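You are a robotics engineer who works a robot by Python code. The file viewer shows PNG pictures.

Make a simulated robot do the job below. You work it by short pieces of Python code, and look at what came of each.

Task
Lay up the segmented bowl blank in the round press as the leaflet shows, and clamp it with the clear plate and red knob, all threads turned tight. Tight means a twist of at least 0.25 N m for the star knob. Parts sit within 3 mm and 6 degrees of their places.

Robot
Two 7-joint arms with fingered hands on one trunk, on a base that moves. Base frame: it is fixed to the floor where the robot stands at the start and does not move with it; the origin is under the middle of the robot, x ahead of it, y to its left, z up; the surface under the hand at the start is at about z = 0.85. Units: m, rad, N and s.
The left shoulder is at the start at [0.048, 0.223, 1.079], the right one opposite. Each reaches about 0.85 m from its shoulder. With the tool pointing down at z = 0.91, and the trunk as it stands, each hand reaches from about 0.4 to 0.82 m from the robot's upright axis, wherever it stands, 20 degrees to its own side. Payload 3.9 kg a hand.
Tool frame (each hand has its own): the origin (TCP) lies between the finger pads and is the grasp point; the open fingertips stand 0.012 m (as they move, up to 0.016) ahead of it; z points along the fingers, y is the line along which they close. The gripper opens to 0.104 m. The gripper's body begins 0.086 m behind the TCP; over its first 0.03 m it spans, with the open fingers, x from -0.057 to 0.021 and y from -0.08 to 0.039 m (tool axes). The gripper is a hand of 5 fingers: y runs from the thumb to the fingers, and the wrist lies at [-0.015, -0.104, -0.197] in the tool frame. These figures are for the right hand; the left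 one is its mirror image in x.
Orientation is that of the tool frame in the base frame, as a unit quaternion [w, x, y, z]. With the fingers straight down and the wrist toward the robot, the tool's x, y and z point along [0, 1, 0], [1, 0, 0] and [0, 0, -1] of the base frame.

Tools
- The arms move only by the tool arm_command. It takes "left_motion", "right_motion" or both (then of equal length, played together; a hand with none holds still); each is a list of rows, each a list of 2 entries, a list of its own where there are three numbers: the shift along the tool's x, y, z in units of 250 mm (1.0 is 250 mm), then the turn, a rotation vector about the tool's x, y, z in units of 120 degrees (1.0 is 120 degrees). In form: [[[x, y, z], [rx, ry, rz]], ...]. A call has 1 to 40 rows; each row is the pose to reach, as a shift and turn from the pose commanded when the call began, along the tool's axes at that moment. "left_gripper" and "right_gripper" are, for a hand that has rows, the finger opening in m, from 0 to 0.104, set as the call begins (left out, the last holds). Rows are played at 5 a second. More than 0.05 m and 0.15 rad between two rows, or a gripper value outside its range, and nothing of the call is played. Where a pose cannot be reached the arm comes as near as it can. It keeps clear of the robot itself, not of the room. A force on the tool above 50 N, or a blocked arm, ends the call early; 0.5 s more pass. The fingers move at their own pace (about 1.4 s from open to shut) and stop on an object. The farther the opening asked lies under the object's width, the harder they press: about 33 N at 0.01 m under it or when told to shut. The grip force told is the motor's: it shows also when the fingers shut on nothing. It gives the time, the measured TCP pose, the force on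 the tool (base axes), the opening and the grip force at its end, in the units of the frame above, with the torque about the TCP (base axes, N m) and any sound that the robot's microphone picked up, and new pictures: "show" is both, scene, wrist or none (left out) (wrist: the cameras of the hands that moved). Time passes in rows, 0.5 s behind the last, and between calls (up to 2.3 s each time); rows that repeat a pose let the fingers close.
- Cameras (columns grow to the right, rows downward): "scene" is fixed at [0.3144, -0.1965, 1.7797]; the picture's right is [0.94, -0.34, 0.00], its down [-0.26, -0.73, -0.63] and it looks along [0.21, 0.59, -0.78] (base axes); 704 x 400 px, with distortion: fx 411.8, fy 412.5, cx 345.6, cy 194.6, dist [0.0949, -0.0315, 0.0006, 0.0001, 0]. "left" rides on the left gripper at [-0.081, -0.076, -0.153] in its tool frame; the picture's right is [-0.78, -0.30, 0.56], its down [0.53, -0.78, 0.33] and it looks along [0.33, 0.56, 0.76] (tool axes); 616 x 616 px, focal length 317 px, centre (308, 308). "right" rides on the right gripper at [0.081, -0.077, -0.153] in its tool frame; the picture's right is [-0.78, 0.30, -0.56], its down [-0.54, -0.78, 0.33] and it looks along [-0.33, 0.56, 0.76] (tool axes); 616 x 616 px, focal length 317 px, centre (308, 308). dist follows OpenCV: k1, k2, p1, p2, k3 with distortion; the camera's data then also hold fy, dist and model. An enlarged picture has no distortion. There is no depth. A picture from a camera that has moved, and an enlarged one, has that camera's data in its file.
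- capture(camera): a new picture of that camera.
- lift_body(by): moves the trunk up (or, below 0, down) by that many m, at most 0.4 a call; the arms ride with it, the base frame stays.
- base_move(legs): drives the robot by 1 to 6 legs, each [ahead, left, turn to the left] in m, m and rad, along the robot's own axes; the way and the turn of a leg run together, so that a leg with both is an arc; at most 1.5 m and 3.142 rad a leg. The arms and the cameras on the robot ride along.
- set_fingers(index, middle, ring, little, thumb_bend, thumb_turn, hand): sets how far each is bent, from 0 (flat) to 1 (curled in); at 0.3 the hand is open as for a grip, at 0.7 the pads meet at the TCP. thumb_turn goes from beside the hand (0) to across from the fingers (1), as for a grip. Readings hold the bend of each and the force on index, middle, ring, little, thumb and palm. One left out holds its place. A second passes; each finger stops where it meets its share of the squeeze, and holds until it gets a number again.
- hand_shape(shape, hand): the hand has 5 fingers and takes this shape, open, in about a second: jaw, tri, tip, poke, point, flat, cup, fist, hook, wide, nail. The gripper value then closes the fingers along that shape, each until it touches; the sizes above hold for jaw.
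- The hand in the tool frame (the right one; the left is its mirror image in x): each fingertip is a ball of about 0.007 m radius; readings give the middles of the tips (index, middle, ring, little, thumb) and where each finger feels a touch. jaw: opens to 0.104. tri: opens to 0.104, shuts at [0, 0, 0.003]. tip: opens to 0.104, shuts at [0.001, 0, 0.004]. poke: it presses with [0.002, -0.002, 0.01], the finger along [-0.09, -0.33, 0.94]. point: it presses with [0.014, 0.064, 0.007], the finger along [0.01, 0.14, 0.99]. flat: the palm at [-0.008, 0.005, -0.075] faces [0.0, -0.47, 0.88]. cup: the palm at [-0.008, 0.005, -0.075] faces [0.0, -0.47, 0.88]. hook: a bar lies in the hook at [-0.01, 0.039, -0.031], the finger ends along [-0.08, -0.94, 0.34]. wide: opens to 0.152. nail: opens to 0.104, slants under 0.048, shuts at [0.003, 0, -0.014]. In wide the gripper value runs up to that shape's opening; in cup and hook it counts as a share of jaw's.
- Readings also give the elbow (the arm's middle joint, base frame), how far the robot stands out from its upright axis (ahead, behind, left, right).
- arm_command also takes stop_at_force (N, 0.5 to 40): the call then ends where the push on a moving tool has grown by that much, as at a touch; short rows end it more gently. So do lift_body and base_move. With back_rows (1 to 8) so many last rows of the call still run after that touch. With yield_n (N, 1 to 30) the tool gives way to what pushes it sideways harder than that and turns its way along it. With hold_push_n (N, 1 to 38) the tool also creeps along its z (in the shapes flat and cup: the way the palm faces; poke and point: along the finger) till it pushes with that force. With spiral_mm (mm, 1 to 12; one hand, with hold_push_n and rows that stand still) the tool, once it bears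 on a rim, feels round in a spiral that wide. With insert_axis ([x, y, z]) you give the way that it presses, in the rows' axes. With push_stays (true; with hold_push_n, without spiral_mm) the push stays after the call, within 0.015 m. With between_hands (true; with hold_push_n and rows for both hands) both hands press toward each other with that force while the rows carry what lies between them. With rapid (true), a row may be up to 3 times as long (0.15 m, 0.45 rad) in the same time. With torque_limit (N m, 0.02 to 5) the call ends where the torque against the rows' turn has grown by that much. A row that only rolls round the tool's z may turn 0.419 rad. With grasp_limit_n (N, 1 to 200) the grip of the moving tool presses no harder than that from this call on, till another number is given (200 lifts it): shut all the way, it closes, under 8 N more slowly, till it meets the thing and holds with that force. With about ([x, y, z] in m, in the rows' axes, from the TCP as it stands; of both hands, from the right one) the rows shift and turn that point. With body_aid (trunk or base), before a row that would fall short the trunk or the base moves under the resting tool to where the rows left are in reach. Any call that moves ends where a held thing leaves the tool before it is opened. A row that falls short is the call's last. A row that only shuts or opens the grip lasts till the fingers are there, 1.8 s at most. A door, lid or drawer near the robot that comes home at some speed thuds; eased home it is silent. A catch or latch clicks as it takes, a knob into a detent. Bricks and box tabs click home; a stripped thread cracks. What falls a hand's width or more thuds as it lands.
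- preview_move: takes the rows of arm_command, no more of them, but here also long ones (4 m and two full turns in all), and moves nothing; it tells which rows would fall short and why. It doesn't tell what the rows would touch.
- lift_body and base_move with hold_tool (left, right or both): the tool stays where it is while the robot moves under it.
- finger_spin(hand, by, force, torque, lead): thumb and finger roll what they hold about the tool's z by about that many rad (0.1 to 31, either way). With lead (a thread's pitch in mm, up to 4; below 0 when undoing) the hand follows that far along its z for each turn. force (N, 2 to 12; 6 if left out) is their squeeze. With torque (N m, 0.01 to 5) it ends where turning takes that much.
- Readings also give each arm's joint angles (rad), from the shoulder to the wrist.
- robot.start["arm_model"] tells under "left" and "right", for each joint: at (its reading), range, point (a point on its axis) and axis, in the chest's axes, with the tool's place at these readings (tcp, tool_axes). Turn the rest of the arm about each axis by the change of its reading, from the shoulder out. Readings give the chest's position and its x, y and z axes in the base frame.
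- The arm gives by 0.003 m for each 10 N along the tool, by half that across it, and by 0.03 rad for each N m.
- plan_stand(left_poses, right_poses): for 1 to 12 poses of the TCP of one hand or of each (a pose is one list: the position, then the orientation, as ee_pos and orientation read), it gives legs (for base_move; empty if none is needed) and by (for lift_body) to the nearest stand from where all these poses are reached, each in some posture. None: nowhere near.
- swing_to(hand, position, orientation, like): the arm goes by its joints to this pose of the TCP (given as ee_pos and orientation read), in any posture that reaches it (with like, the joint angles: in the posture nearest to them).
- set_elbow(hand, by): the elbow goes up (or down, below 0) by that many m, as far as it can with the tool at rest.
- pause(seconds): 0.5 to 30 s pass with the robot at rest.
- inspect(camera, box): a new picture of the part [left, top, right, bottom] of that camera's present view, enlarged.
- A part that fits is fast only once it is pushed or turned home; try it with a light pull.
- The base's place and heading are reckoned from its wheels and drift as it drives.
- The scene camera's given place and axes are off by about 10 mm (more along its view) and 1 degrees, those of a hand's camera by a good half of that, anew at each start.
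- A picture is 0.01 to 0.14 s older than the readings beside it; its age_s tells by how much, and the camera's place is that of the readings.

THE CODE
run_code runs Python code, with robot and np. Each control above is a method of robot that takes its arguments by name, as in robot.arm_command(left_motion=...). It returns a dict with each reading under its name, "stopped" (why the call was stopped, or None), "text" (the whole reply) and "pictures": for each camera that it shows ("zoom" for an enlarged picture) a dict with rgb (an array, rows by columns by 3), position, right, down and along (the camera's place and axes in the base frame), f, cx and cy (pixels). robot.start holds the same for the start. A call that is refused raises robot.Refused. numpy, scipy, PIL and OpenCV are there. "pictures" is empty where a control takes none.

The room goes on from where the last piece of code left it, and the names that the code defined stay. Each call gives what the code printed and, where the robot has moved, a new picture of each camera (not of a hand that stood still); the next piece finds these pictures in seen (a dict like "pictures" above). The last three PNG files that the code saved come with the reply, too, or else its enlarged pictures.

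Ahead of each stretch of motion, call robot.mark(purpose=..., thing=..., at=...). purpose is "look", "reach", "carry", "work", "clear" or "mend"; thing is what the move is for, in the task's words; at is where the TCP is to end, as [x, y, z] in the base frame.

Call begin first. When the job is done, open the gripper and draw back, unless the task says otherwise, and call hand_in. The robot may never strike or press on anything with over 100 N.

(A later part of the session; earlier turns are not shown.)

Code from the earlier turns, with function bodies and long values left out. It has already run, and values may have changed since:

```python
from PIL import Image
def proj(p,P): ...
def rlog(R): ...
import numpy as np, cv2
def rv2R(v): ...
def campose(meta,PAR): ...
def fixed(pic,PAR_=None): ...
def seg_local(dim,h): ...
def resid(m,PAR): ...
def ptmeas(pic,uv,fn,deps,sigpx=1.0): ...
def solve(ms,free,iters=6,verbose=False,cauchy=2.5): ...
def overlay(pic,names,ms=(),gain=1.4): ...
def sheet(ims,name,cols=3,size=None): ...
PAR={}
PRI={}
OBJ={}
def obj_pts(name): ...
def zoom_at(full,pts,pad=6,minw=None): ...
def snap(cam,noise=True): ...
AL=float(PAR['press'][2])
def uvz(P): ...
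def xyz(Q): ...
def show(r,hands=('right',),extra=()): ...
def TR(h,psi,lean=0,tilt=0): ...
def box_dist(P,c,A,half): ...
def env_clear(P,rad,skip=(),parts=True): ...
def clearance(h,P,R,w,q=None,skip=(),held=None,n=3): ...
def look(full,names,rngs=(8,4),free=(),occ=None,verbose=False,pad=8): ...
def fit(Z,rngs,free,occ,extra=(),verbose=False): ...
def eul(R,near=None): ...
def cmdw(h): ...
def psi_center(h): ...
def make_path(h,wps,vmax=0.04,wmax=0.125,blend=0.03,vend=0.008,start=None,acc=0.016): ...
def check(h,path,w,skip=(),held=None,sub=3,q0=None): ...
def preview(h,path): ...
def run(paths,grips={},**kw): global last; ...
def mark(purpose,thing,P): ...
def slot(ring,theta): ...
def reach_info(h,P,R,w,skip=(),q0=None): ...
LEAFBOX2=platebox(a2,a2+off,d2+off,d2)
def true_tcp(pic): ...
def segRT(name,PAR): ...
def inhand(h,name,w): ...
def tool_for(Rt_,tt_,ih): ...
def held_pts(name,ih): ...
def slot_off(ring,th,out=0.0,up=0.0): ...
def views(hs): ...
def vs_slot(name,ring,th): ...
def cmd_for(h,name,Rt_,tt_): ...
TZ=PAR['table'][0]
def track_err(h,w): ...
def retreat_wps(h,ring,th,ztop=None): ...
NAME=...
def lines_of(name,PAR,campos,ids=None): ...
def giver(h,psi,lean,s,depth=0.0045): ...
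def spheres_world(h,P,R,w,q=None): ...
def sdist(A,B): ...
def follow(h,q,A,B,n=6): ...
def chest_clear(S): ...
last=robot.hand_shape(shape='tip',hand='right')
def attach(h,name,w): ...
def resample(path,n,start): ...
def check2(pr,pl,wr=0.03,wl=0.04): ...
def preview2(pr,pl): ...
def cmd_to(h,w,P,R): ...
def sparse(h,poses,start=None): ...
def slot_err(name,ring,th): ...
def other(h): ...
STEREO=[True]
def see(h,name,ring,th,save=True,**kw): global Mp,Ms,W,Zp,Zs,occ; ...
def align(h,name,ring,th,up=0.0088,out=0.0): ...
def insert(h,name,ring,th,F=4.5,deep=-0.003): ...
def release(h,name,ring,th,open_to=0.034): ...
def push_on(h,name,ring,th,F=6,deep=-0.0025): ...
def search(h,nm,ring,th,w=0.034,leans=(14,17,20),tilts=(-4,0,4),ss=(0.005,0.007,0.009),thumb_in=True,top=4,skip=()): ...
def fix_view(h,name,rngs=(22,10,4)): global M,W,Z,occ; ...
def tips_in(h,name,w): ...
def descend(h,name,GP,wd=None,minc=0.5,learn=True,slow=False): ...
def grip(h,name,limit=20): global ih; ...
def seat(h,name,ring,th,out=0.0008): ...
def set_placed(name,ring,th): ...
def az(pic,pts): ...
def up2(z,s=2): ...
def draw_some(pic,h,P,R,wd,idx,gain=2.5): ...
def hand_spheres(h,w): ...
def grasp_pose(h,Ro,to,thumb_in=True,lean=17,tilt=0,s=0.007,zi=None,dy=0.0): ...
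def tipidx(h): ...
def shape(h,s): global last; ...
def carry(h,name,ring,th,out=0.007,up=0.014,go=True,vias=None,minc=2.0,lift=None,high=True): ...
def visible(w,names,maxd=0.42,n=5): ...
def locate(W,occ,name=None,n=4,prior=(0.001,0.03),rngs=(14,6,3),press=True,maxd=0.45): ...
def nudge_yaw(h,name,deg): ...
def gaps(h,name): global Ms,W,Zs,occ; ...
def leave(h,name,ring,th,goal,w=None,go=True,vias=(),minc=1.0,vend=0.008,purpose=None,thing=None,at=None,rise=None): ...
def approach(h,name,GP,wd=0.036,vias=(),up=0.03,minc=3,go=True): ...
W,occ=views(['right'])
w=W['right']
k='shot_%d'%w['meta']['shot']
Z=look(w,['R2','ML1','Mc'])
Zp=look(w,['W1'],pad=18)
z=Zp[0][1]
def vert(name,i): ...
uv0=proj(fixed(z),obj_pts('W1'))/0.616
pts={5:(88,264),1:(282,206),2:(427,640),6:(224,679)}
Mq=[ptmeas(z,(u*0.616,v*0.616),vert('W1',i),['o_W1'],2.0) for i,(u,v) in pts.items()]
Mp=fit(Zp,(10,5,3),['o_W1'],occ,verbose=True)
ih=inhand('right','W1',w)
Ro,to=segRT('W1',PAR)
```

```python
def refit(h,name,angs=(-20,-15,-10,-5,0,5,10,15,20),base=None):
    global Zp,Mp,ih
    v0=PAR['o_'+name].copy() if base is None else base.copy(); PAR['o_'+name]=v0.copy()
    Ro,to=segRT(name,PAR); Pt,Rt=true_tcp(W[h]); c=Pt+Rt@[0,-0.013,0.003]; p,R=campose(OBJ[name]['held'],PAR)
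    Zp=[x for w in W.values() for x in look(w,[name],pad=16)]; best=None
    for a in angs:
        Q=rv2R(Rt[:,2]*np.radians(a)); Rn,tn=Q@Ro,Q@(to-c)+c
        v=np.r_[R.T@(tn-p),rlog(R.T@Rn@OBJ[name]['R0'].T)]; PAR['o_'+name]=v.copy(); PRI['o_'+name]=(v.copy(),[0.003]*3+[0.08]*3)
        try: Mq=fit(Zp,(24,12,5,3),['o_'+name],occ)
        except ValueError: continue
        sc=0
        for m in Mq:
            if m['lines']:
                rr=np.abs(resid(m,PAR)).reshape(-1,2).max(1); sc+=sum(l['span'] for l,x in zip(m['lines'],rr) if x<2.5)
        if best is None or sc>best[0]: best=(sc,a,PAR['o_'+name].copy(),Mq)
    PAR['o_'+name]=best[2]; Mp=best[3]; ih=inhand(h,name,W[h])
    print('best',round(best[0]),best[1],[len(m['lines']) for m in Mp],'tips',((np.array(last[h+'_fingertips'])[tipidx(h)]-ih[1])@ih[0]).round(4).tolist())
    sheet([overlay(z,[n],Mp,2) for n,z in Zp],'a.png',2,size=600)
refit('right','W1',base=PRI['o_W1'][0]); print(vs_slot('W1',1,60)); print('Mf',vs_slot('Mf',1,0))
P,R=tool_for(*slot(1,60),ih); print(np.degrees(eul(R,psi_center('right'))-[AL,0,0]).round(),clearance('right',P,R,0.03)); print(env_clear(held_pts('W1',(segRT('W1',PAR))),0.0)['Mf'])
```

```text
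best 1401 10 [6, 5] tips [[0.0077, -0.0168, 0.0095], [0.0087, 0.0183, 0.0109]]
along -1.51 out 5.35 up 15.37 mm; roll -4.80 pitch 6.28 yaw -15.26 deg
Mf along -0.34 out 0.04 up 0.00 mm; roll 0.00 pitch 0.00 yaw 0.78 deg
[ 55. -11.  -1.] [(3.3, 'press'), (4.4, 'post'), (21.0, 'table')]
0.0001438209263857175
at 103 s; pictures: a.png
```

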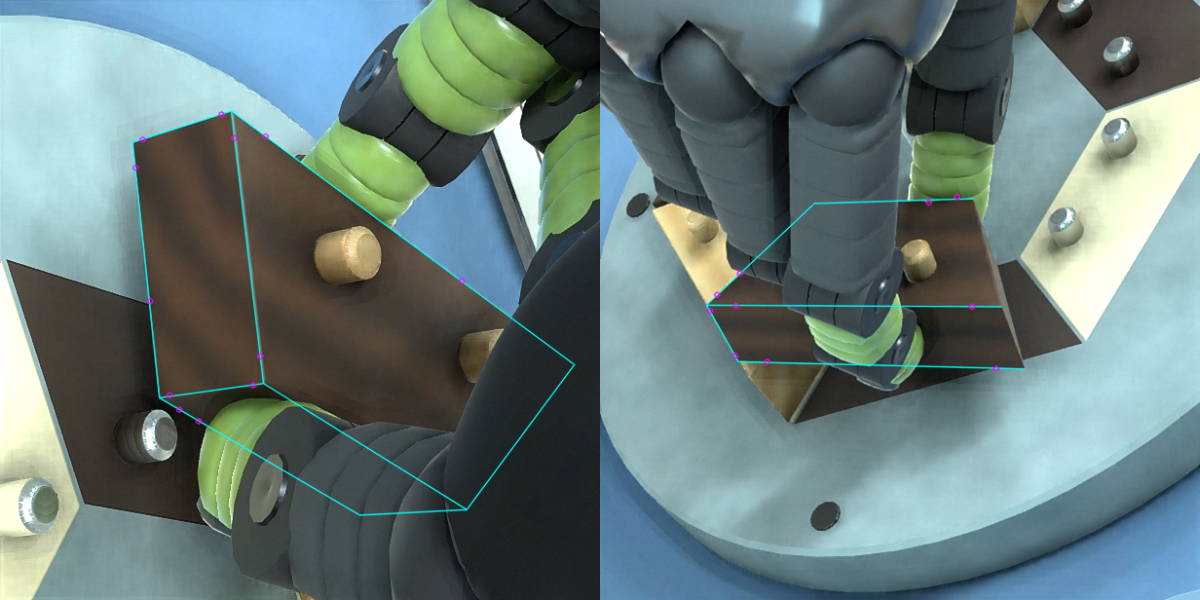

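```python
Pa,Ra=cmd_for('right','W1',*slot_off(1,60,0.006,0.021)); Pb,Rb=cmd_for('right','W1',*slot_off(1,60,0.005,0.012))
P0,R0_=cmdw('right')
path=make_path('right',[(P0+[0,0,0.005],R0_,0.003),(Pa,Ra,0.004),(Pb,Rb)],vend=0.004,acc=0.006,vmax=0.02,wmax=0.0625)
print(len(path),check('right',path,0.024,held=held_pts('W1',ih)))
mark('carry',NAME['W1'],Pb-[0,0,0.012])
r=run({'right':path},grasp_limit_n=11); show(r,extra=('fingertips',))
e,a=see('right','W1',1,60); print([len(m['lines']) for m in Mp])
```

```text
9 ([(0.5, 'held-Mf', 0), (5.2, 'post', 8), (11.5, 'held-press', 8), (14.9, 'press', 8), (16.2, 'Mf', 8)], 'ikfail 0', array([ 1.66,  0.12, -1.52,  1.94,  0.92, -1.33,  0.85]))
t 105.2 stopped: None
right pos [0.4674, 0.5289, 0.8932] F [-0.4, -0.6, -0.8] M [-0.01, -0.02, 0.0] w 0.0198 gf 10.7 ff [11.5, 0.0, 0.0, 0.1, 11.5, 0.1]
   fingertips [[0.0009, 0.0171, 0.0043], [-0.0082, -0.0022, -0.0589], [-0.0249, -0.0037, -0.0654], [-0.038, -0.0062, -0.0706], [0.0009, -0.0177, 0.0032]]
  >> right joints allow a turn about the tool's z of: [1.745, -2.618]
lines {'right': 26, 'left': 34} maxres 2.9 shots [[0.4, 0.7, 0.2, -0.2, 0.1, 0.5], [0.4, -0.1, -1.6, 0.4, -0.7, -1.0]]
[('W1', 'r', 4, 0.8), ('W1', 'l', 4, 0.6)]
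inhand change [ -2.7  -0.9  -0.5   6.4 -91.5 126. ] sd [0.1  0.13 0.18 5.34 6.52 7.57]
>> along 0.70 out 4.36 up 9.21 mm; roll -0.92 pitch -8.35 yaw -3.82 deg
[4, 4]
at 105 s; pictures: scene, right, a.png
```

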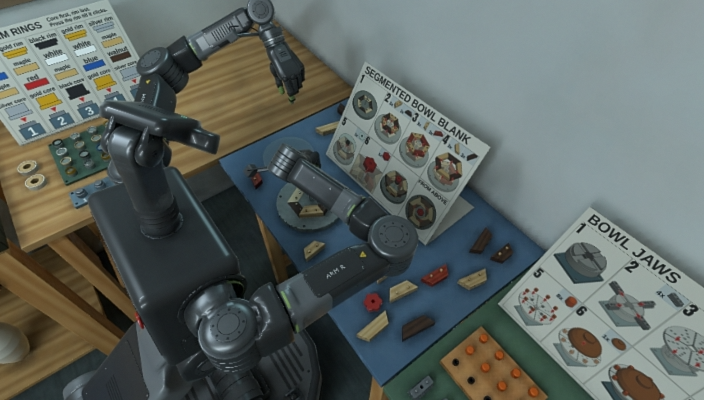

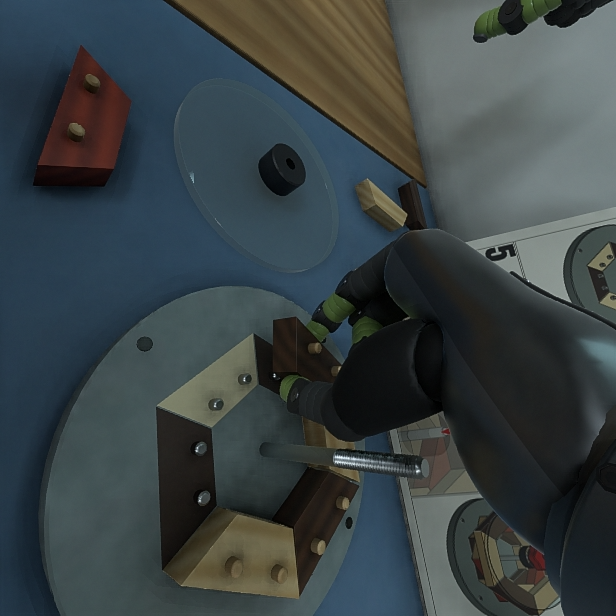

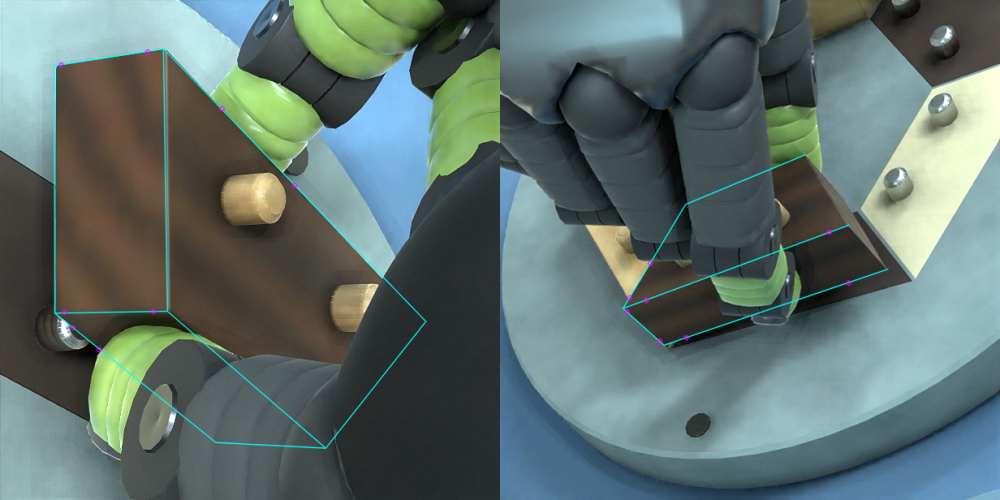

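```python
refit('right','W1',angs=(0,)); print(vs_slot('W1',1,60))
e,a=align('right','W1',1,60,up=0.0095,out=0.001); print(last['right_fingertips'],[len(m['lines']) for m in Mp])
```

```text
best 1366 0 [6, 4] tips [[0.0079, -0.0169, 0.0096], [0.0086, 0.0179, 0.0104]]
along 0.64 out 4.27 up 9.15 mm; roll -0.84 pitch -8.92 yaw -4.22 deg
t 106.8 stopped: None
right pos [0.4649, 0.5241, 0.8927] F [0.8, 0.5, 0.0] M [0.0, -0.01, 0.0] w 0.0198 gf 10.7 ff [11.5, 0.0, 0.0, 0.1, 11.5, 0.0]
  >> right joints allow a turn about the tool's z of: [1.396, -2.443]
lines {'right': 31, 'left': 30} maxres 2.2 shots [[-0.3, 2.0, 1.3, -1.1, -0.6, -0.8], [0.2, -0.0, -1.7, 0.5, -0.7, -1.0]]
[('W1', 'r', 7, 1.4), ('W1', 'l', 6, 0.7)]
inhand change [-0.1 -0.   0.1 -0.9 -0.7 -4. ] sd [0.08 0.08 0.15 3.94 3.95 3.38]
>> along -0.46 out 0.05 up 10.05 mm; roll 0.06 pitch 0.39 yaw 0.28 deg
[[0.0009, 0.0171, 0.0043], [-0.0082, -0.0022, -0.0589], [-0.0249, -0.0037, -0.0654], [-0.038, -0.0062, -0.0706], [0.0009, -0.0177, 0.0032]] [7, 6]
at 107 s; pictures: scene, right, a.png
```

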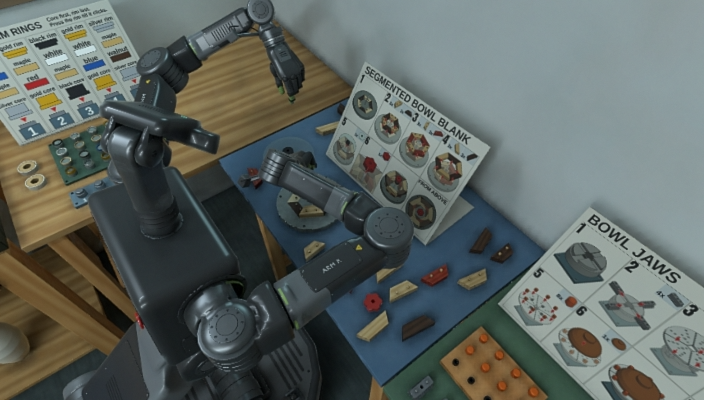

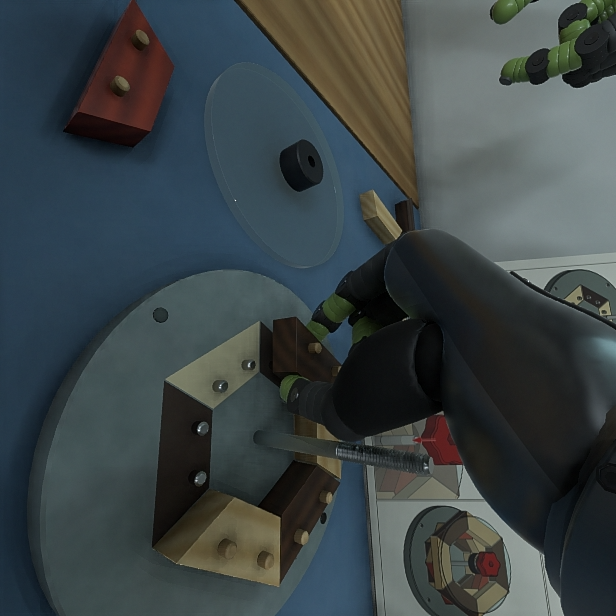

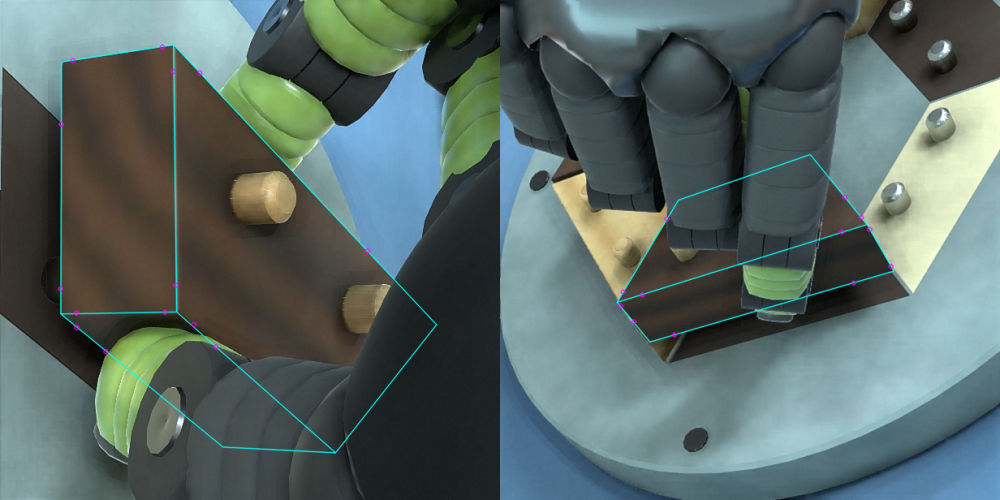

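```python
def finish(h,name,ring,th,F=5):
    e,a=insert(h,name,ring,th,F=F)
    if 0.0006<e[2]<0.005: e,a=push_on(h,name,ring,th,F=F+1)
    return e,a
e,a=finish('right','W1',1,60)
```

```text
t 108.3 stopped: stopped in row 5 (right hand): the force on the tool changed by as much as was asked; the commanded pose now lies on the row's line, as far along as the tool got
right pos [0.4638, 0.5246, 0.8841] F [-0.5, -1.2, 0.3] M [-0.05, -0.01, -0.01] w 0.0192 gf 10.5 ff [10.2, 0.0, 0.0, 0.0, 11.5, 0.0]
  >> right joints allow a turn about the tool's z of: [1.396, -2.443]
  >> stopped in row 5 (right hand): the force on the tool changed by as much as was asked; the commanded pose now lies on the row's line, as far along as the tool got
lines {'right': 30, 'left': 27} maxres 2.5 shots [[0.1, -0.2, 0.9, 0.3, -0.5, -0.2], [0.2, 0.1, -1.7, 0.5, -0.6, -0.9]]
[('W1', 'r', 6, 0.7), ('W1', 'l', 5, 1.4)]
inhand change [  0.8   0.9  -0.1 -33.8  39.7   8.2] sd [0.1  0.09 0.17 5.51 4.79 4.22]
>> along 0.13 out 0.06 up 2.06 mm; roll -0.47 pitch 2.21 yaw -2.02 deg
t 109.0 stopped: None
right pos [0.4637, 0.5248, 0.8826] F [0.6, -1.6, 4.3] M [-0.01, 0.0, 0.0] w 0.0196 gf 11.2 ff [10.6, 0.0, 0.1, 0.0, 12.3, 0.1]
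  >> right joints allow a turn about the tool's z of: [1.396, -2.443]
lines {'right': 28, 'left': 30} maxres 2.8 shots [[0.6, 0.6, 1.3, -0.8, 0.2, 0.5], [0.1, 0.1, -1.7, 0.5, -0.6, -0.9]]
[('W1', 'r', 6, 1.3), ('W1', 'l', 4, 1.5)]
inhand change [ -0.1  -0.3  -0.3  12.7 -37.7  18.1] sd [0.11 0.1  0.18 5.62 5.01 4.44]
>> along 0.24 out 0.21 up 0.09 mm; roll -0.30 pitch -0.21 yaw -1.76 deg
at 109 s; pictures: scene, right, a.png
```

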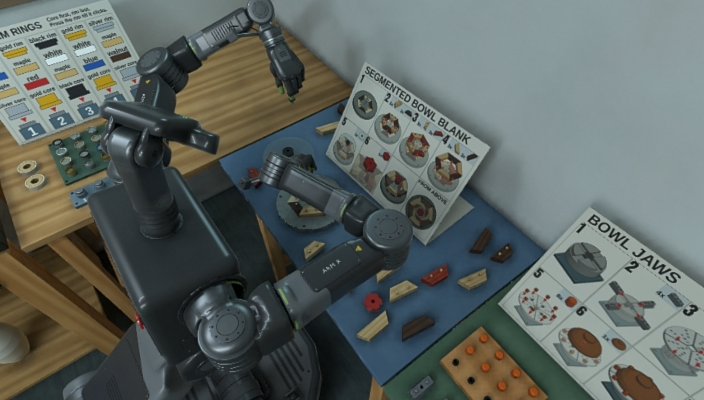

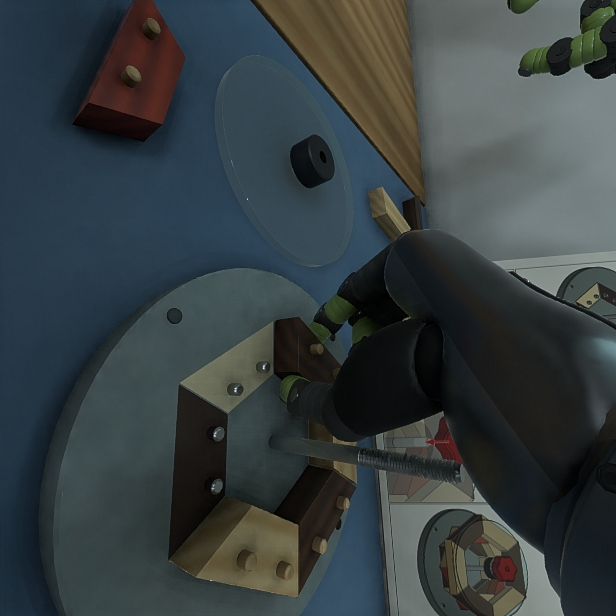

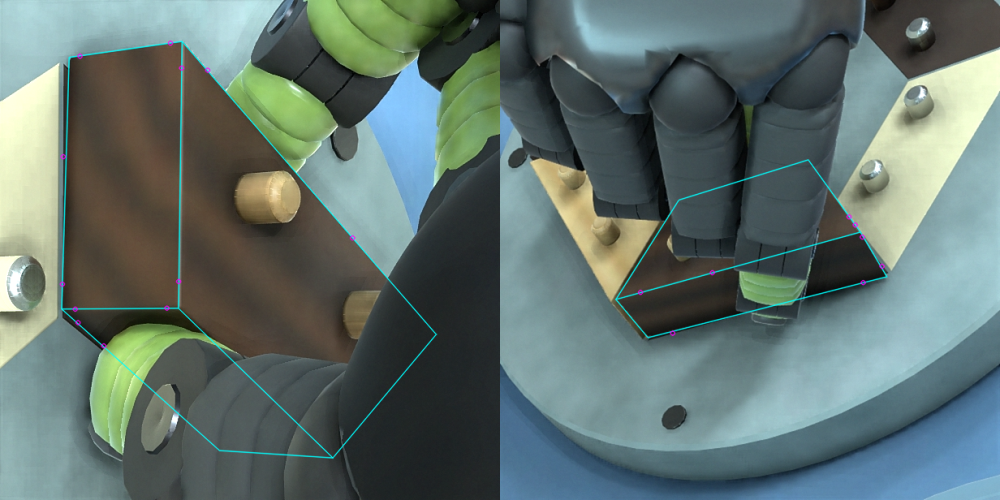

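```python
r=release('right','W1',1,60,0.036); g,T=gaps('right','W1'); assert g.min()>0.002
search('right','W2',1,180,w=0.031,leans=(30,33,36),tilts=(2,3,5),ss=(0.001,0.003,0.005),top=4)
GP=dict(lean=34,tilt=3,s=0.003); Pg,Rg=grasp_pose('right',*segRT('W2',PAR),**GP); print(reach_info('right',Pg,Rg,0.031,skip=('table',)))
goal=[(xyz([0.66,0.12,0.995]),TR('right',75,25),0.06),(Pg+xyz([-0.03,0,0.075]),Rg,0.025),(Pg+xyz([-0.002,0,0.03]),Rg)]
p=leave('right','W1',1,60,goal,go=False); print(preview('right',p+[(Pg,Rg)]))
```

```text
t 111.6 stopped: None
right pos [0.4641, 0.525, 0.8828] F [-0.2, 0.4, 0.0] M [0.0, 0.03, -0.02] w 0.0346 gf 0.0 ff [0.0, 0.0, 0.0, 0.0, 0.1, 0.1]
  >> right joints allow a turn about the tool's z of: [1.396, -2.443]
lines {'right': 32, 'left': 32} maxres 2.8 shots [[0.3, 0.6, 1.1, -0.8, 0.3, 0.4], [0.3, 0.1, -1.7, 0.5, -0.7, -0.9]]
gaps mm [5.2 7.3] clear [(2.9, 'press'), (4.9, 'post'), (20.7, 'table')] along 0.09 out 0.28 up 0.00 mm; roll 0.00 pitch 0.00 yaw -1.73 deg
W2 (2.7, 30, 5, 0.003, [(2.7, 'WL2'), (3.5, 'leaflet2')], [(5.6, 'post'), (7.7, 'Mb')])
W2 (2.6, 36, 3, 0.001, [(2.6, 'WL2'), (2.8, 'leaflet2')], [(4.4, 'post'), (8.3, 'Mb')])
W2 (2.5, 33, 3, 0.005, [(2.5, 'leaflet2'), (2.8, 'WL2')], [(6.1, 'Mb'), (6.7, 'post')])
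W2 (2.5, 36, 2, 0.005, [(2.5, 'WL2'), (3.1, 'leaflet2')], [(5.6, 'Mb'), (6.9, 'post')])
(True, array([ 1.54,  0.85, -1.39,  0.99,  2.09, -1.01, -1.84]), 'sw 0.574', [(2.3, 'W2'), (2.3, 'leaflet2'), (2.8, 'WL2'), (30.9, 'Me')])
21 ([(4.0, 'W1', 0), (5.0, 'post', 0), (16.8, 'leaflet2', 20), (19.5, 'W2', 20), (21.8, 'Mf', 0)], 'ikfail 0', array([ 1.5 ,  0.84, -1.18,  1.01,  1.93, -1.13, -1.75])) every row is in reach ('arms', np.float64(0.127), 'chest', np.float64(0.087))
every row is in reach
at 112 s; pictures: scene, right, 858_zoom.png, 859_zoom.png, 860_zoom.png
```

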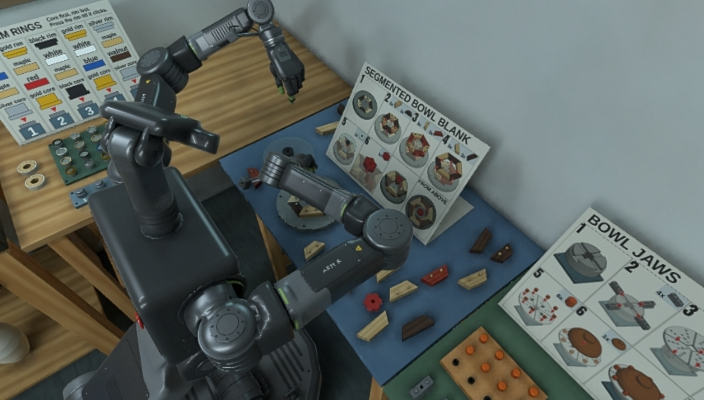

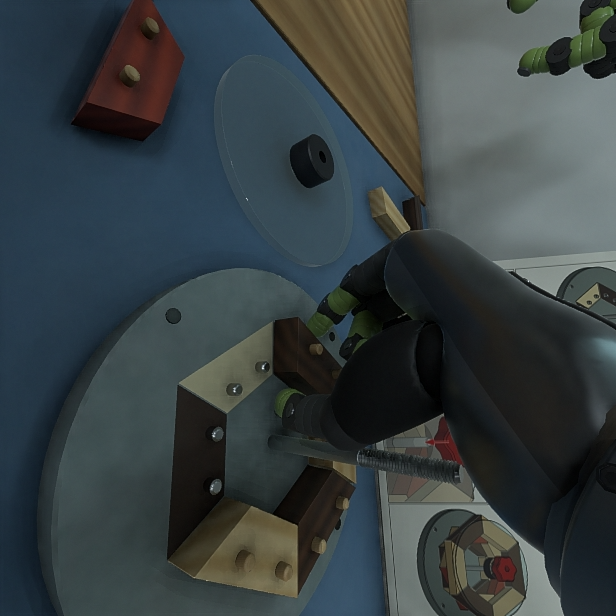

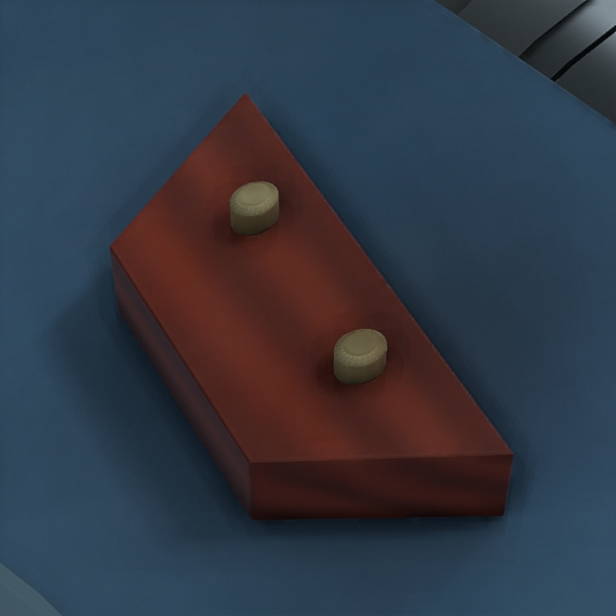

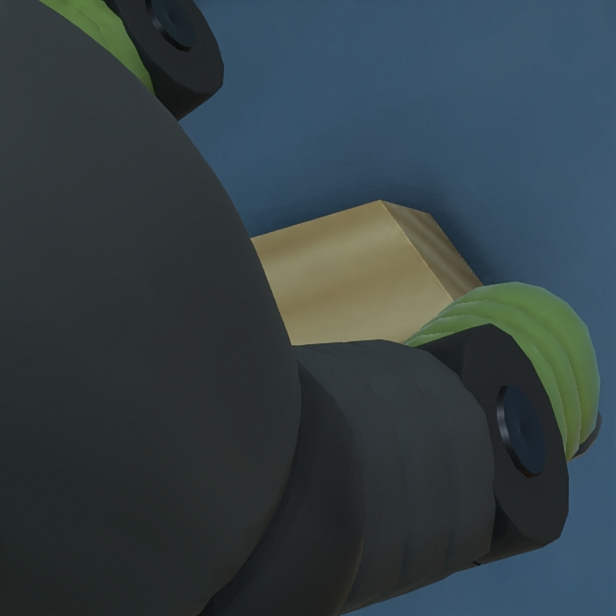

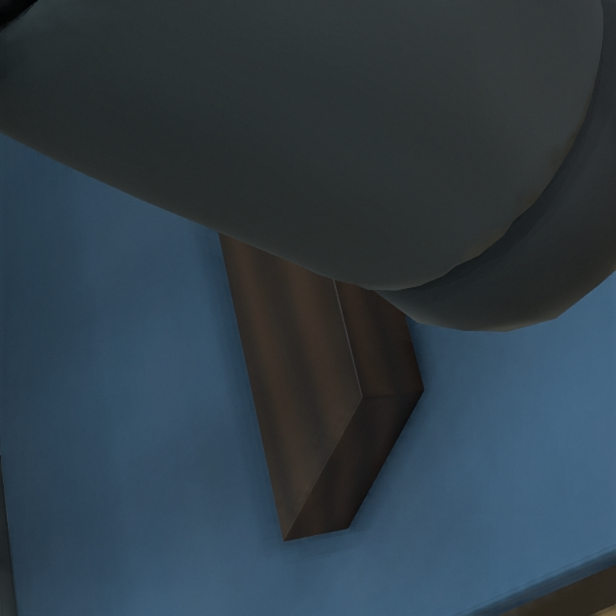

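```python
sc=snap('scene'); Pt,Rt=true_tcp(W['right']); S=hand_spheres('right',0.035); n=len(S)
z1=zoom_at(sc,np.array([Pt+Rt@[-0.015,-0.104,-0.197],Pt+Rt@[0.1,-0.085,-0.165],Pt]),pad=25)
z2=zoom_at(W['left'],np.array([Pt+Rt@[-0.015,-0.104,-0.197],Pt+Rt@[0.1,-0.085,-0.165],Pt]),pad=45)
idx=list(range(n-7,n))
sheet([draw_some(z1,'right',Pt,Rt,0.035,idx,2)]+([draw_some(z2,'right',Pt,Rt,0.035,idx,2)] if z2 else []),'a.png',2)
for GP in (dict(lean=34,tilt=3,s=0.003),dict(lean=34,tilt=5,s=0.004),dict(lean=37,tilt=5,s=0.004)):
    Pg,Rg=grasp_pose('right',*segRT('W2',PAR),**GP); X=S[:,:3]@Rg.T+Pg; d=box_dist(X,*LEAFBOX2)-S[:,3]; print(GP,n-np.argsort(d)[:4],(np.sort(d)[:4]*1000).round(1),clearance('right',Pg,Rg,0.031,skip=('table',)))
```

```text
{'lean': 34, 'tilt': 3, 's': 0.003} [7 6 5 8] [ 2.3  5.7 17.2 20.1] [(2.3, 'W2'), (2.3, 'leaflet2'), (2.8, 'WL2')]
{'lean': 34, 'tilt': 5, 's': 0.004} [7 6 5 8] [ 7.4 10.2 20.8 25.1] [(1.6, 'WL2'), (2.2, 'W2'), (7.4, 'leaflet2')]
{'lean': 37, 'tilt': 5, 's': 0.004} [7 6 5 8] [10.  14.2 25.5 26.6] [(0.8, 'WL2'), (2.2, 'W2'), (10.0, 'leaflet2')]
at 112 s; pictures: a.png
```

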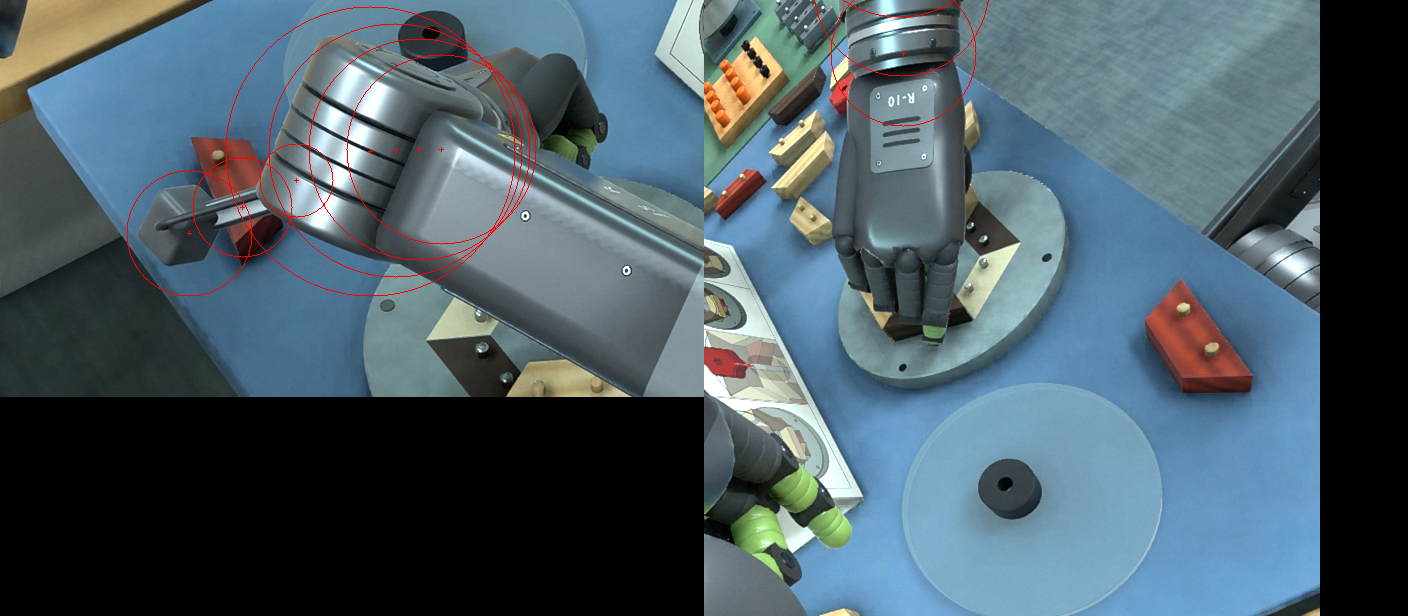

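```python
GP=dict(lean=32,tilt=3.5,s=0.004); Pg,Rg=grasp_pose('right',*segRT('W2',PAR),**GP)
goal=[(xyz([0.66,0.12,0.995]),TR('right',75,25),0.06),(Pg+xyz([-0.03,0,0.075]),Rg,0.025),(Pg+xyz([-0.002,0,0.03]),Rg)]
p=leave('right','W1',1,60,goal,w=0.032,purpose='reach',thing=NAME['W2'],at=Pg,vend=0.005)
T=descend('right','W2',GP,slow=True)
assert last['stopped'] is None and T[:,2].min()>0.007 and T[:,2].max()<0.015 and abs(T[0,0])<0.012
```

```text
21 ([(4.0, 'W1', 0), (5.0, 'post', 0), (16.3, 'leaflet2', 20), (19.1, 'W2', 20), (21.8, 'Mf', 0)], 'ikfail 0', array([ 1.51,  0.82, -1.19,  0.98,  1.91, -1.16, -1.73])) every row is in reach ('arms', np.float64(0.127), 'chest', np.float64(0.087))
t 116.4 stopped: None
right pos [0.8563, 0.1504, 0.8954] F [0.6, 0.5, 0.7] M [-0.02, -0.01, -0.03] w 0.0299 gf 0.1 ff [0.0, 0.0, 0.0, 0.0, 0.0, 0.0]
   joint angles [1.497, 0.833, -1.154, 1.0, 1.89, -1.169, -1.719]
  >> right joints allow a turn about the tool's z of: [0.873, -1.571]
[('W2', 'r', 9, 1.0), ('Me', 'r', 9, 0.6), ('WL2', 'r', 8, 1.6)]
shot [ 0.8 -1.  -0.2  1.  -1.2 -0.4]
corr [-0.8  1.   0.2] [(1.7, 'W2'), (2.2, 'leaflet2'), (3.1, 'WL2')]
t 118.7 stopped: None
right pos [0.8563, 0.1515, 0.8655] F [-0.3, 0.7, -0.9] M [-0.01, -0.01, 0.03] w 0.0299 gf 0.1 ff [0.0, 0.0, 0.0, 0.1, 0.0, 0.0]
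  >> right joints allow a turn about the tool's z of: [0.873, -1.571]
[('W2', 'r', 7, 1.3), ('Me', 'r', 9, 0.9), ('WL2', 'r', 8, 1.9)]
shot [ 0.3  0.4 -1.4 -0.  -0.6  0.6]
tips [[0.0035, -0.0232, 0.0108], [0.0055, 0.0236, 0.0137]] [(1.1, 'W2'), (2.8, 'leaflet2'), (3.0, 'WL2')]
at 119 s; pictures: scene, right, a.png
```

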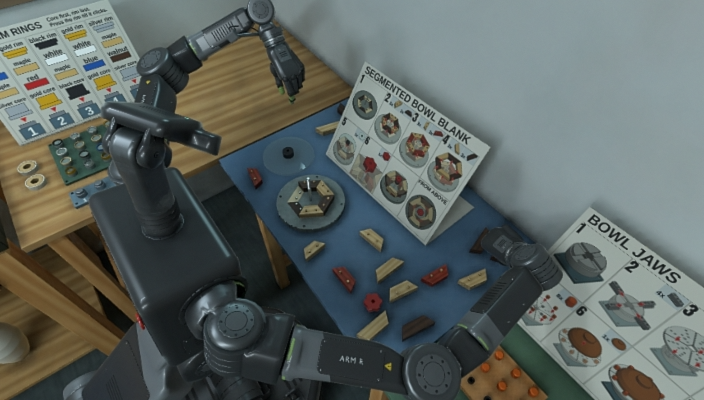

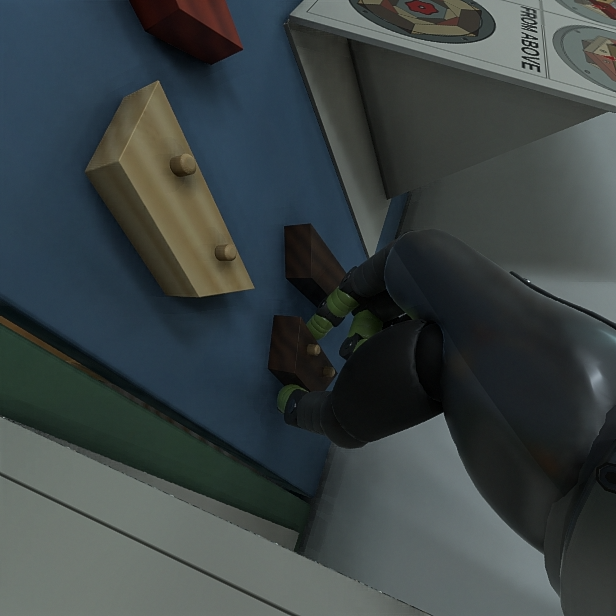

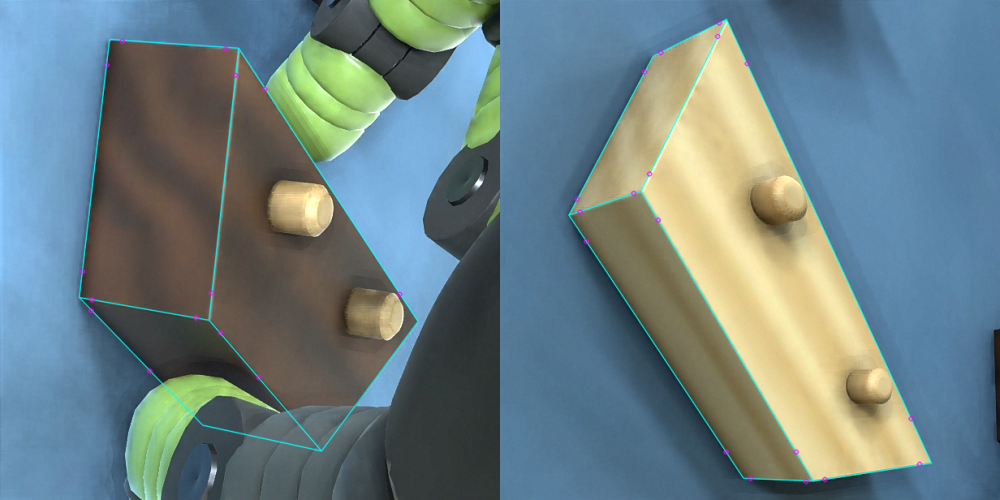

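```python
import inspect
grip('right','W2',11)
print(ih)
print(last['right_fingertips'], last['right_finger forces'])
```

```text
t 120.0 stopped: None
right pos [0.8562, 0.1514, 0.8653] F [0.8, 0.1, 0.8] M [0.02, 0.0, -0.04] w 0.021 gf 11.0 ff [10.8, 0.0, 0.0, 0.0, 10.8, 0.0]
  >> right joints allow a turn about the tool's z of: [0.873, -1.571]
[('Me', 'r', 9, 0.9), ('WL2', 'r', 7, 1.6)]
[('W2', 'r', 6, 2.6)]
moved by grip (along,across,deg) [-0.46 -0.78] -1.42
free fit - table fit [-0.57 -0.41  0.11] [-1.62  0.35  0.72] sd [ 0.25  0.34  0.61 15.76 10.28  4.04] res 1.3
tips [[0.0039, -0.017, 0.0109], [0.0048, 0.019, 0.0129]]
(array([[ 0.84187233, -0.00125095, -0.53967528],
       [-0.01725602, -0.99954839, -0.02460179],
       [-0.53940078,  0.03002421, -0.84151372]]), array([0.00259635, 0.00068937, 0.01576923]))
[[0.0, 0.0173, 0.004], [-0.0081, -0.0035, -0.0539], [-0.0253, -0.0072, -0.0611], [-0.036, -0.0079, -0.0667], [-0.0004, -0.0187, 0.0029]] [10.8, 0.0, 0.0, 0.0, 10.8, 0.0]
at 120 s; pictures: scene, right, a.png
```

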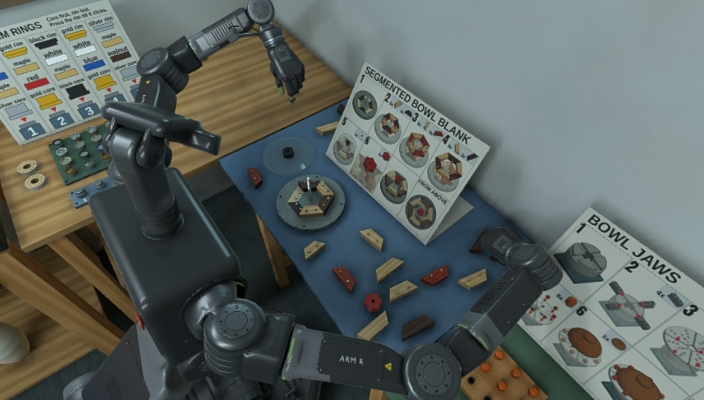

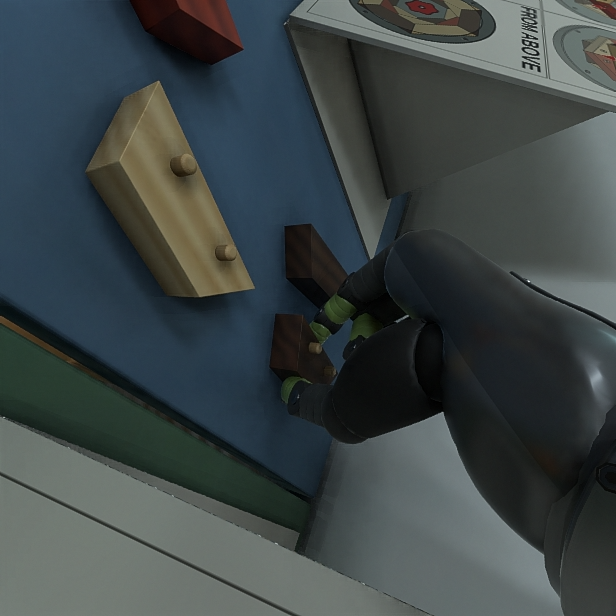

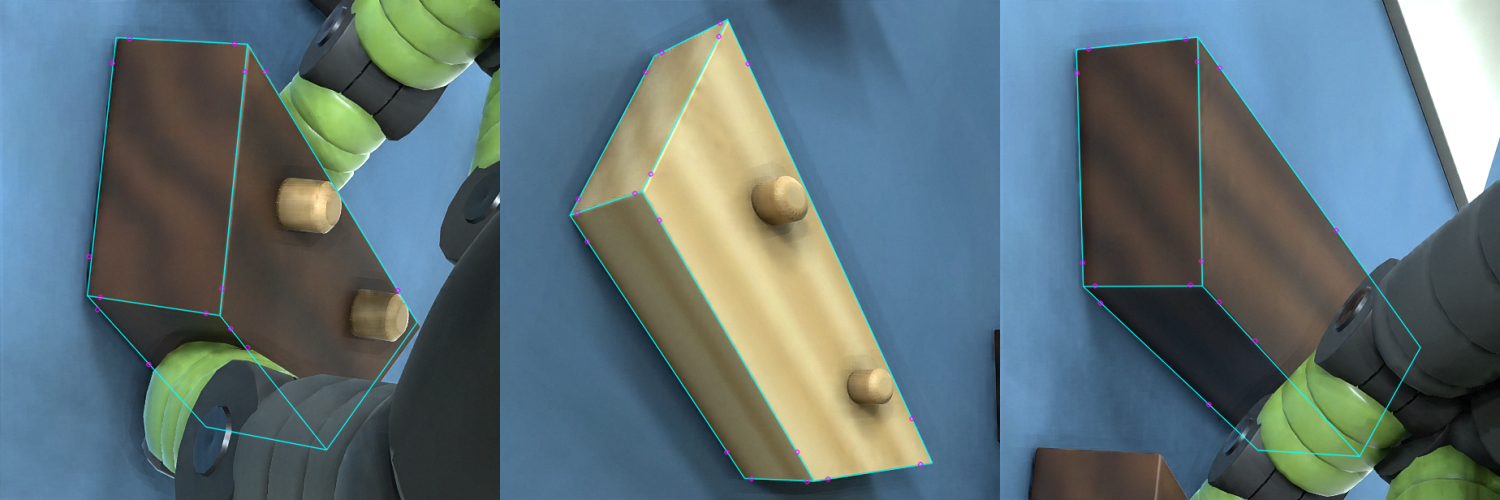

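```python
P0,R0_=cmdw('right'); print(uvz(P0))
Ph,Rh=tool_for(*slot_off(1,180,0.007,0.014),ih); print(uvz(Ph))
def Rmid(Ra,Rb,t): return rv2R(t*rlog(Rb@Ra.T))@Ra
U=xyz([1,0,0])-xyz([0,0,0]); V=xyz([0,1,0])-xyz([0,0,0]); print(U,V, np.degrees(np.linalg.norm(rlog(Rh@R0_.T))), rlog(Rh@R0_.T))
for t in (0.3,0.5):
  for via in ([0.68,0.08,0.985],[0.66,0.10,0.97]):
    p=carry('right','W2',1,180,go=False,lift=np.array([0,0,0.05])-0.012*U,vias=[(xyz(via),Rmid(R0_,Rh,t),0.05)])
```

```text
[ 0.86693846 -0.08091571  0.86625559]
[0.52039893 0.33343511 0.89806133]
[0.96361136 0.26730722 0.        ] [-0.26730722  0.96361136  0.        ] 88.9703899799994 [0.02329247 0.02313312 1.5524792 ]
22 ([(3.5, 'held-Mb', 21), (5.5, 'leaflet2', 0), (6.0, 'WL2', 0), (7.9, 'Mb', 21), (11.9, 'post', 21)], 'ikfail 0', array([ 1.46,  0.3 , -1.3 ,  1.75,  2.08, -1.4 , -1.9 ])) every row is in reach ('arms', np.float64(0.206), 'chest', np.float64(0.139))
22 ([(3.5, 'held-Mb', 21), (5.6, 'leaflet2', 0), (6.1, 'WL2', 0), (7.9, 'Mb', 21), (8.1, 'held-leaflet', 5)], 'ikfail 0', array([ 1.46,  0.3 , -1.29,  1.75,  2.08, -1.41, -1.9 ])) every row is in reach ('arms', np.float64(0.205), 'chest', np.float64(0.139))
21 ([(3.5, 'held-Mb', 20), (5.5, 'leaflet2', 0), (6.0, 'WL2', 0), (7.9, 'Mb', 20), (11.7, 'held-leaflet', 5)], 'ikfail 0', array([ 1.46,  0.3 , -1.3 ,  1.75,  2.09, -1.4 , -1.9 ])) every row is in reach ('arms', np.float64(0.205), 'chest', np.float64(0.141))
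21 ([(3.5, 'held-Mb', 20), (5.5, 'leaflet2', 0), (6.0, 'WL2', 0), (6.1, 'held-leaflet', 5), (7.9, 'Mb', 20)], 'ikfail 0', array([ 1.46,  0.3 , -1.3 ,  1.75,  2.09, -1.4 , -1.9 ])) every row is in reach ('arms', np.float64(0.206), 'chest', np.float64(0.14))
at 120 s; pictures: scene
```

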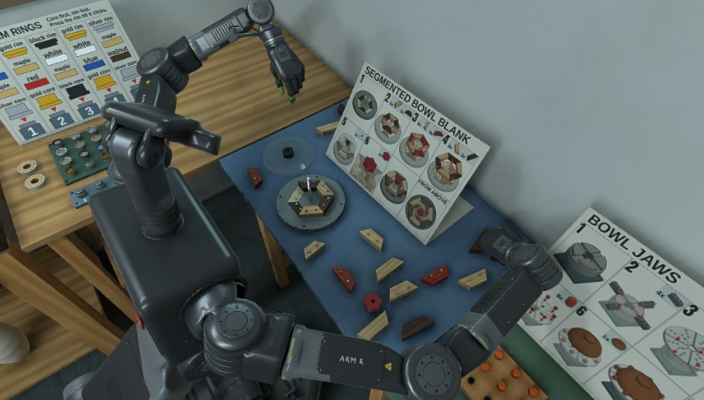

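```python
STEREO[0]=True
e,a=carry('right','W2',1,180,lift=np.array([0,0,0.05])-0.012*U,vias=[(xyz([0.68,0.04,0.975]),Rmid(R0_,Rh,0.3),0.06)])
```

```text
21 ([(3.5, 'held-Mb', 20), (5.6, 'leaflet2', 0), (6.1, 'WL2', 0), (7.9, 'Mb', 20), (11.9, 'post', 20)], 'ikfail 0', array([ 1.46,  0.3 , -1.3 ,  1.75,  2.09, -1.4 , -1.9 ])) every row is in reach ('arms', np.float64(0.205), 'chest', np.float64(0.14))
t 124.6 stopped: None
right pos [0.4122, 0.4596, 0.8983] F [0.1, -0.1, 0.0] M [-0.02, 0.0, -0.04] w 0.0212 gf 11.0 ff [10.8, 0.0, 0.0, 0.0, 10.8, 0.0]
   joint angles [1.459, 0.318, -1.293, 1.77, 2.089, -1.396, -1.904]
  >> right joints allow a turn about the tool's z of: [1.396, -1.92]
lines {'right': 34, 'left': 44} maxres 5.3 shots [[0.3, 1.6, 0.1, -0.1, 0.5, 0.2], [0.0, 0.9, -1.4, 0.1, -0.5, -0.9]]
[('W2', 'r', 7, 1.1), ('W2', 'l', 7, 1.5)]
inhand change [  0.5   0.6  -0.4 -16.4  -5.8  -6.6] sd [0.09 0.09 0.12 2.87 3.82 2.88]
>> along -1.07 out 7.65 up 16.05 mm; roll 0.86 pitch 0.53 yaw -0.63 deg
at 125 s; pictures: scene, right, a.png
```

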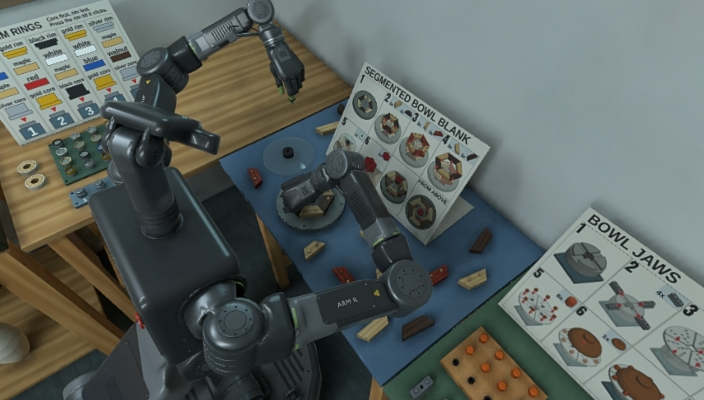

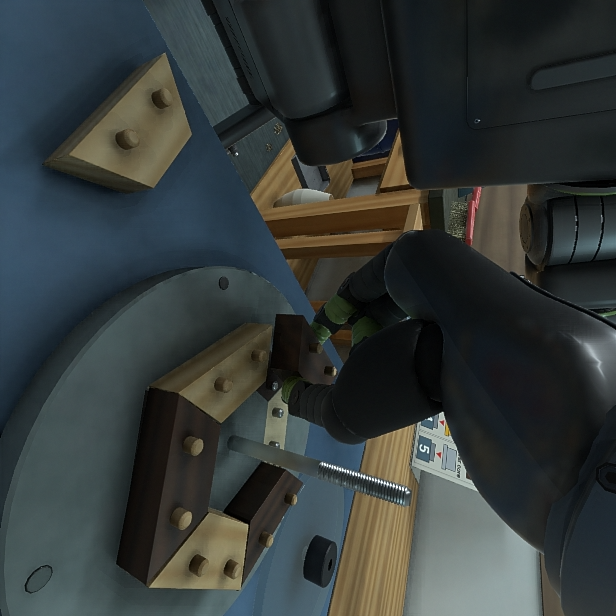

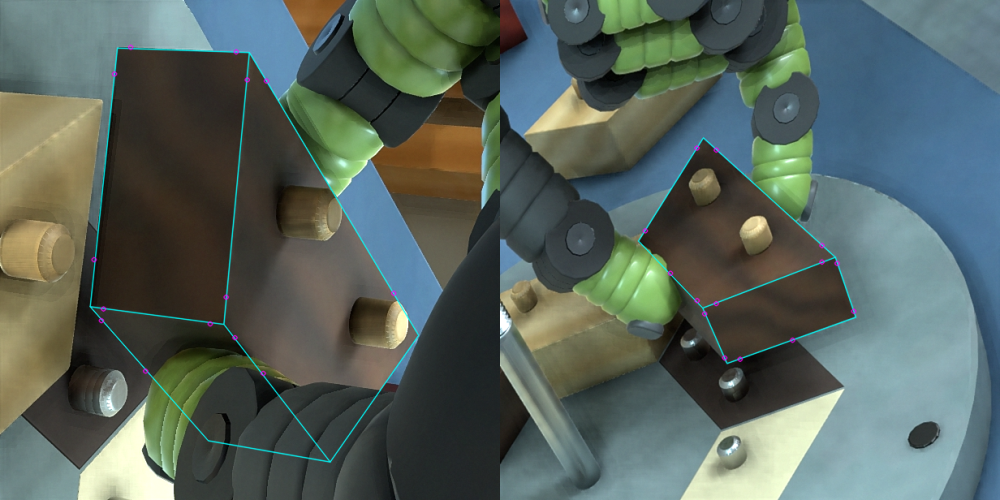

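```python
e,a=seat('right','W2',1,180)
```

```text
t 125.5 stopped: None
right pos [0.4213, 0.4614, 0.8907] F [-0.3, -0.3, 0.5] M [-0.05, 0.01, 0.0] w 0.0212 gf 11.5 ff [10.8, 0.0, 0.0, 0.0, 10.9, 0.0]
  >> right joints allow a turn about the tool's z of: [1.396, -1.745]
lines {'right': 31, 'left': 40} maxres 4.3 shots [[-0.8, 2.4, -0.9, 0.6, -0.7, -0.5], [0.1, 0.6, -1.2, -0.1, -0.6, -1.0]]
[('W2', 'r', 6, 1.0), ('W2', 'l', 7, 1.5)]
inhand change [ 0.   0.  -0.1 -1.7 -0.1  2.8] sd [0.1  0.1  0.13 2.96 4.08 3.46]
>> along 0.12 out 0.34 up 8.30 mm; roll -0.18 pitch -0.03 yaw -0.24 deg
t 126.9 stopped: None
right pos [0.4193, 0.4629, 0.882] F [0.9, -0.5, 4.8] M [0.01, -0.01, -0.02] w 0.0213 gf 11.5 ff [11.4, 0.0, 0.0, 0.0, 11.2, 0.1]
  >> right joints allow a turn about the tool's z of: [1.396, -1.745]
lines {'right': 25, 'left': 39} maxres 4.0 shots [[-1.0, 1.8, 0.1, -0.7, 0.4, -0.7], [0.1, 0.3, -1.2, -0.2, -0.7, -1.0]]
[('W2', 'r', 3, 1.7), ('W2', 'l', 6, 1.7)]
inhand change [ 0.7  0.2 -0.1 -5.9 -0.9 -7. ] sd [0.17 0.23 0.24 5.2  5.93 3.89]
>> along -0.92 out 0.18 up 0.13 mm; roll 0.37 pitch 0.39 yaw -0.42 deg
at 127 s; pictures: scene, right, a.png
```

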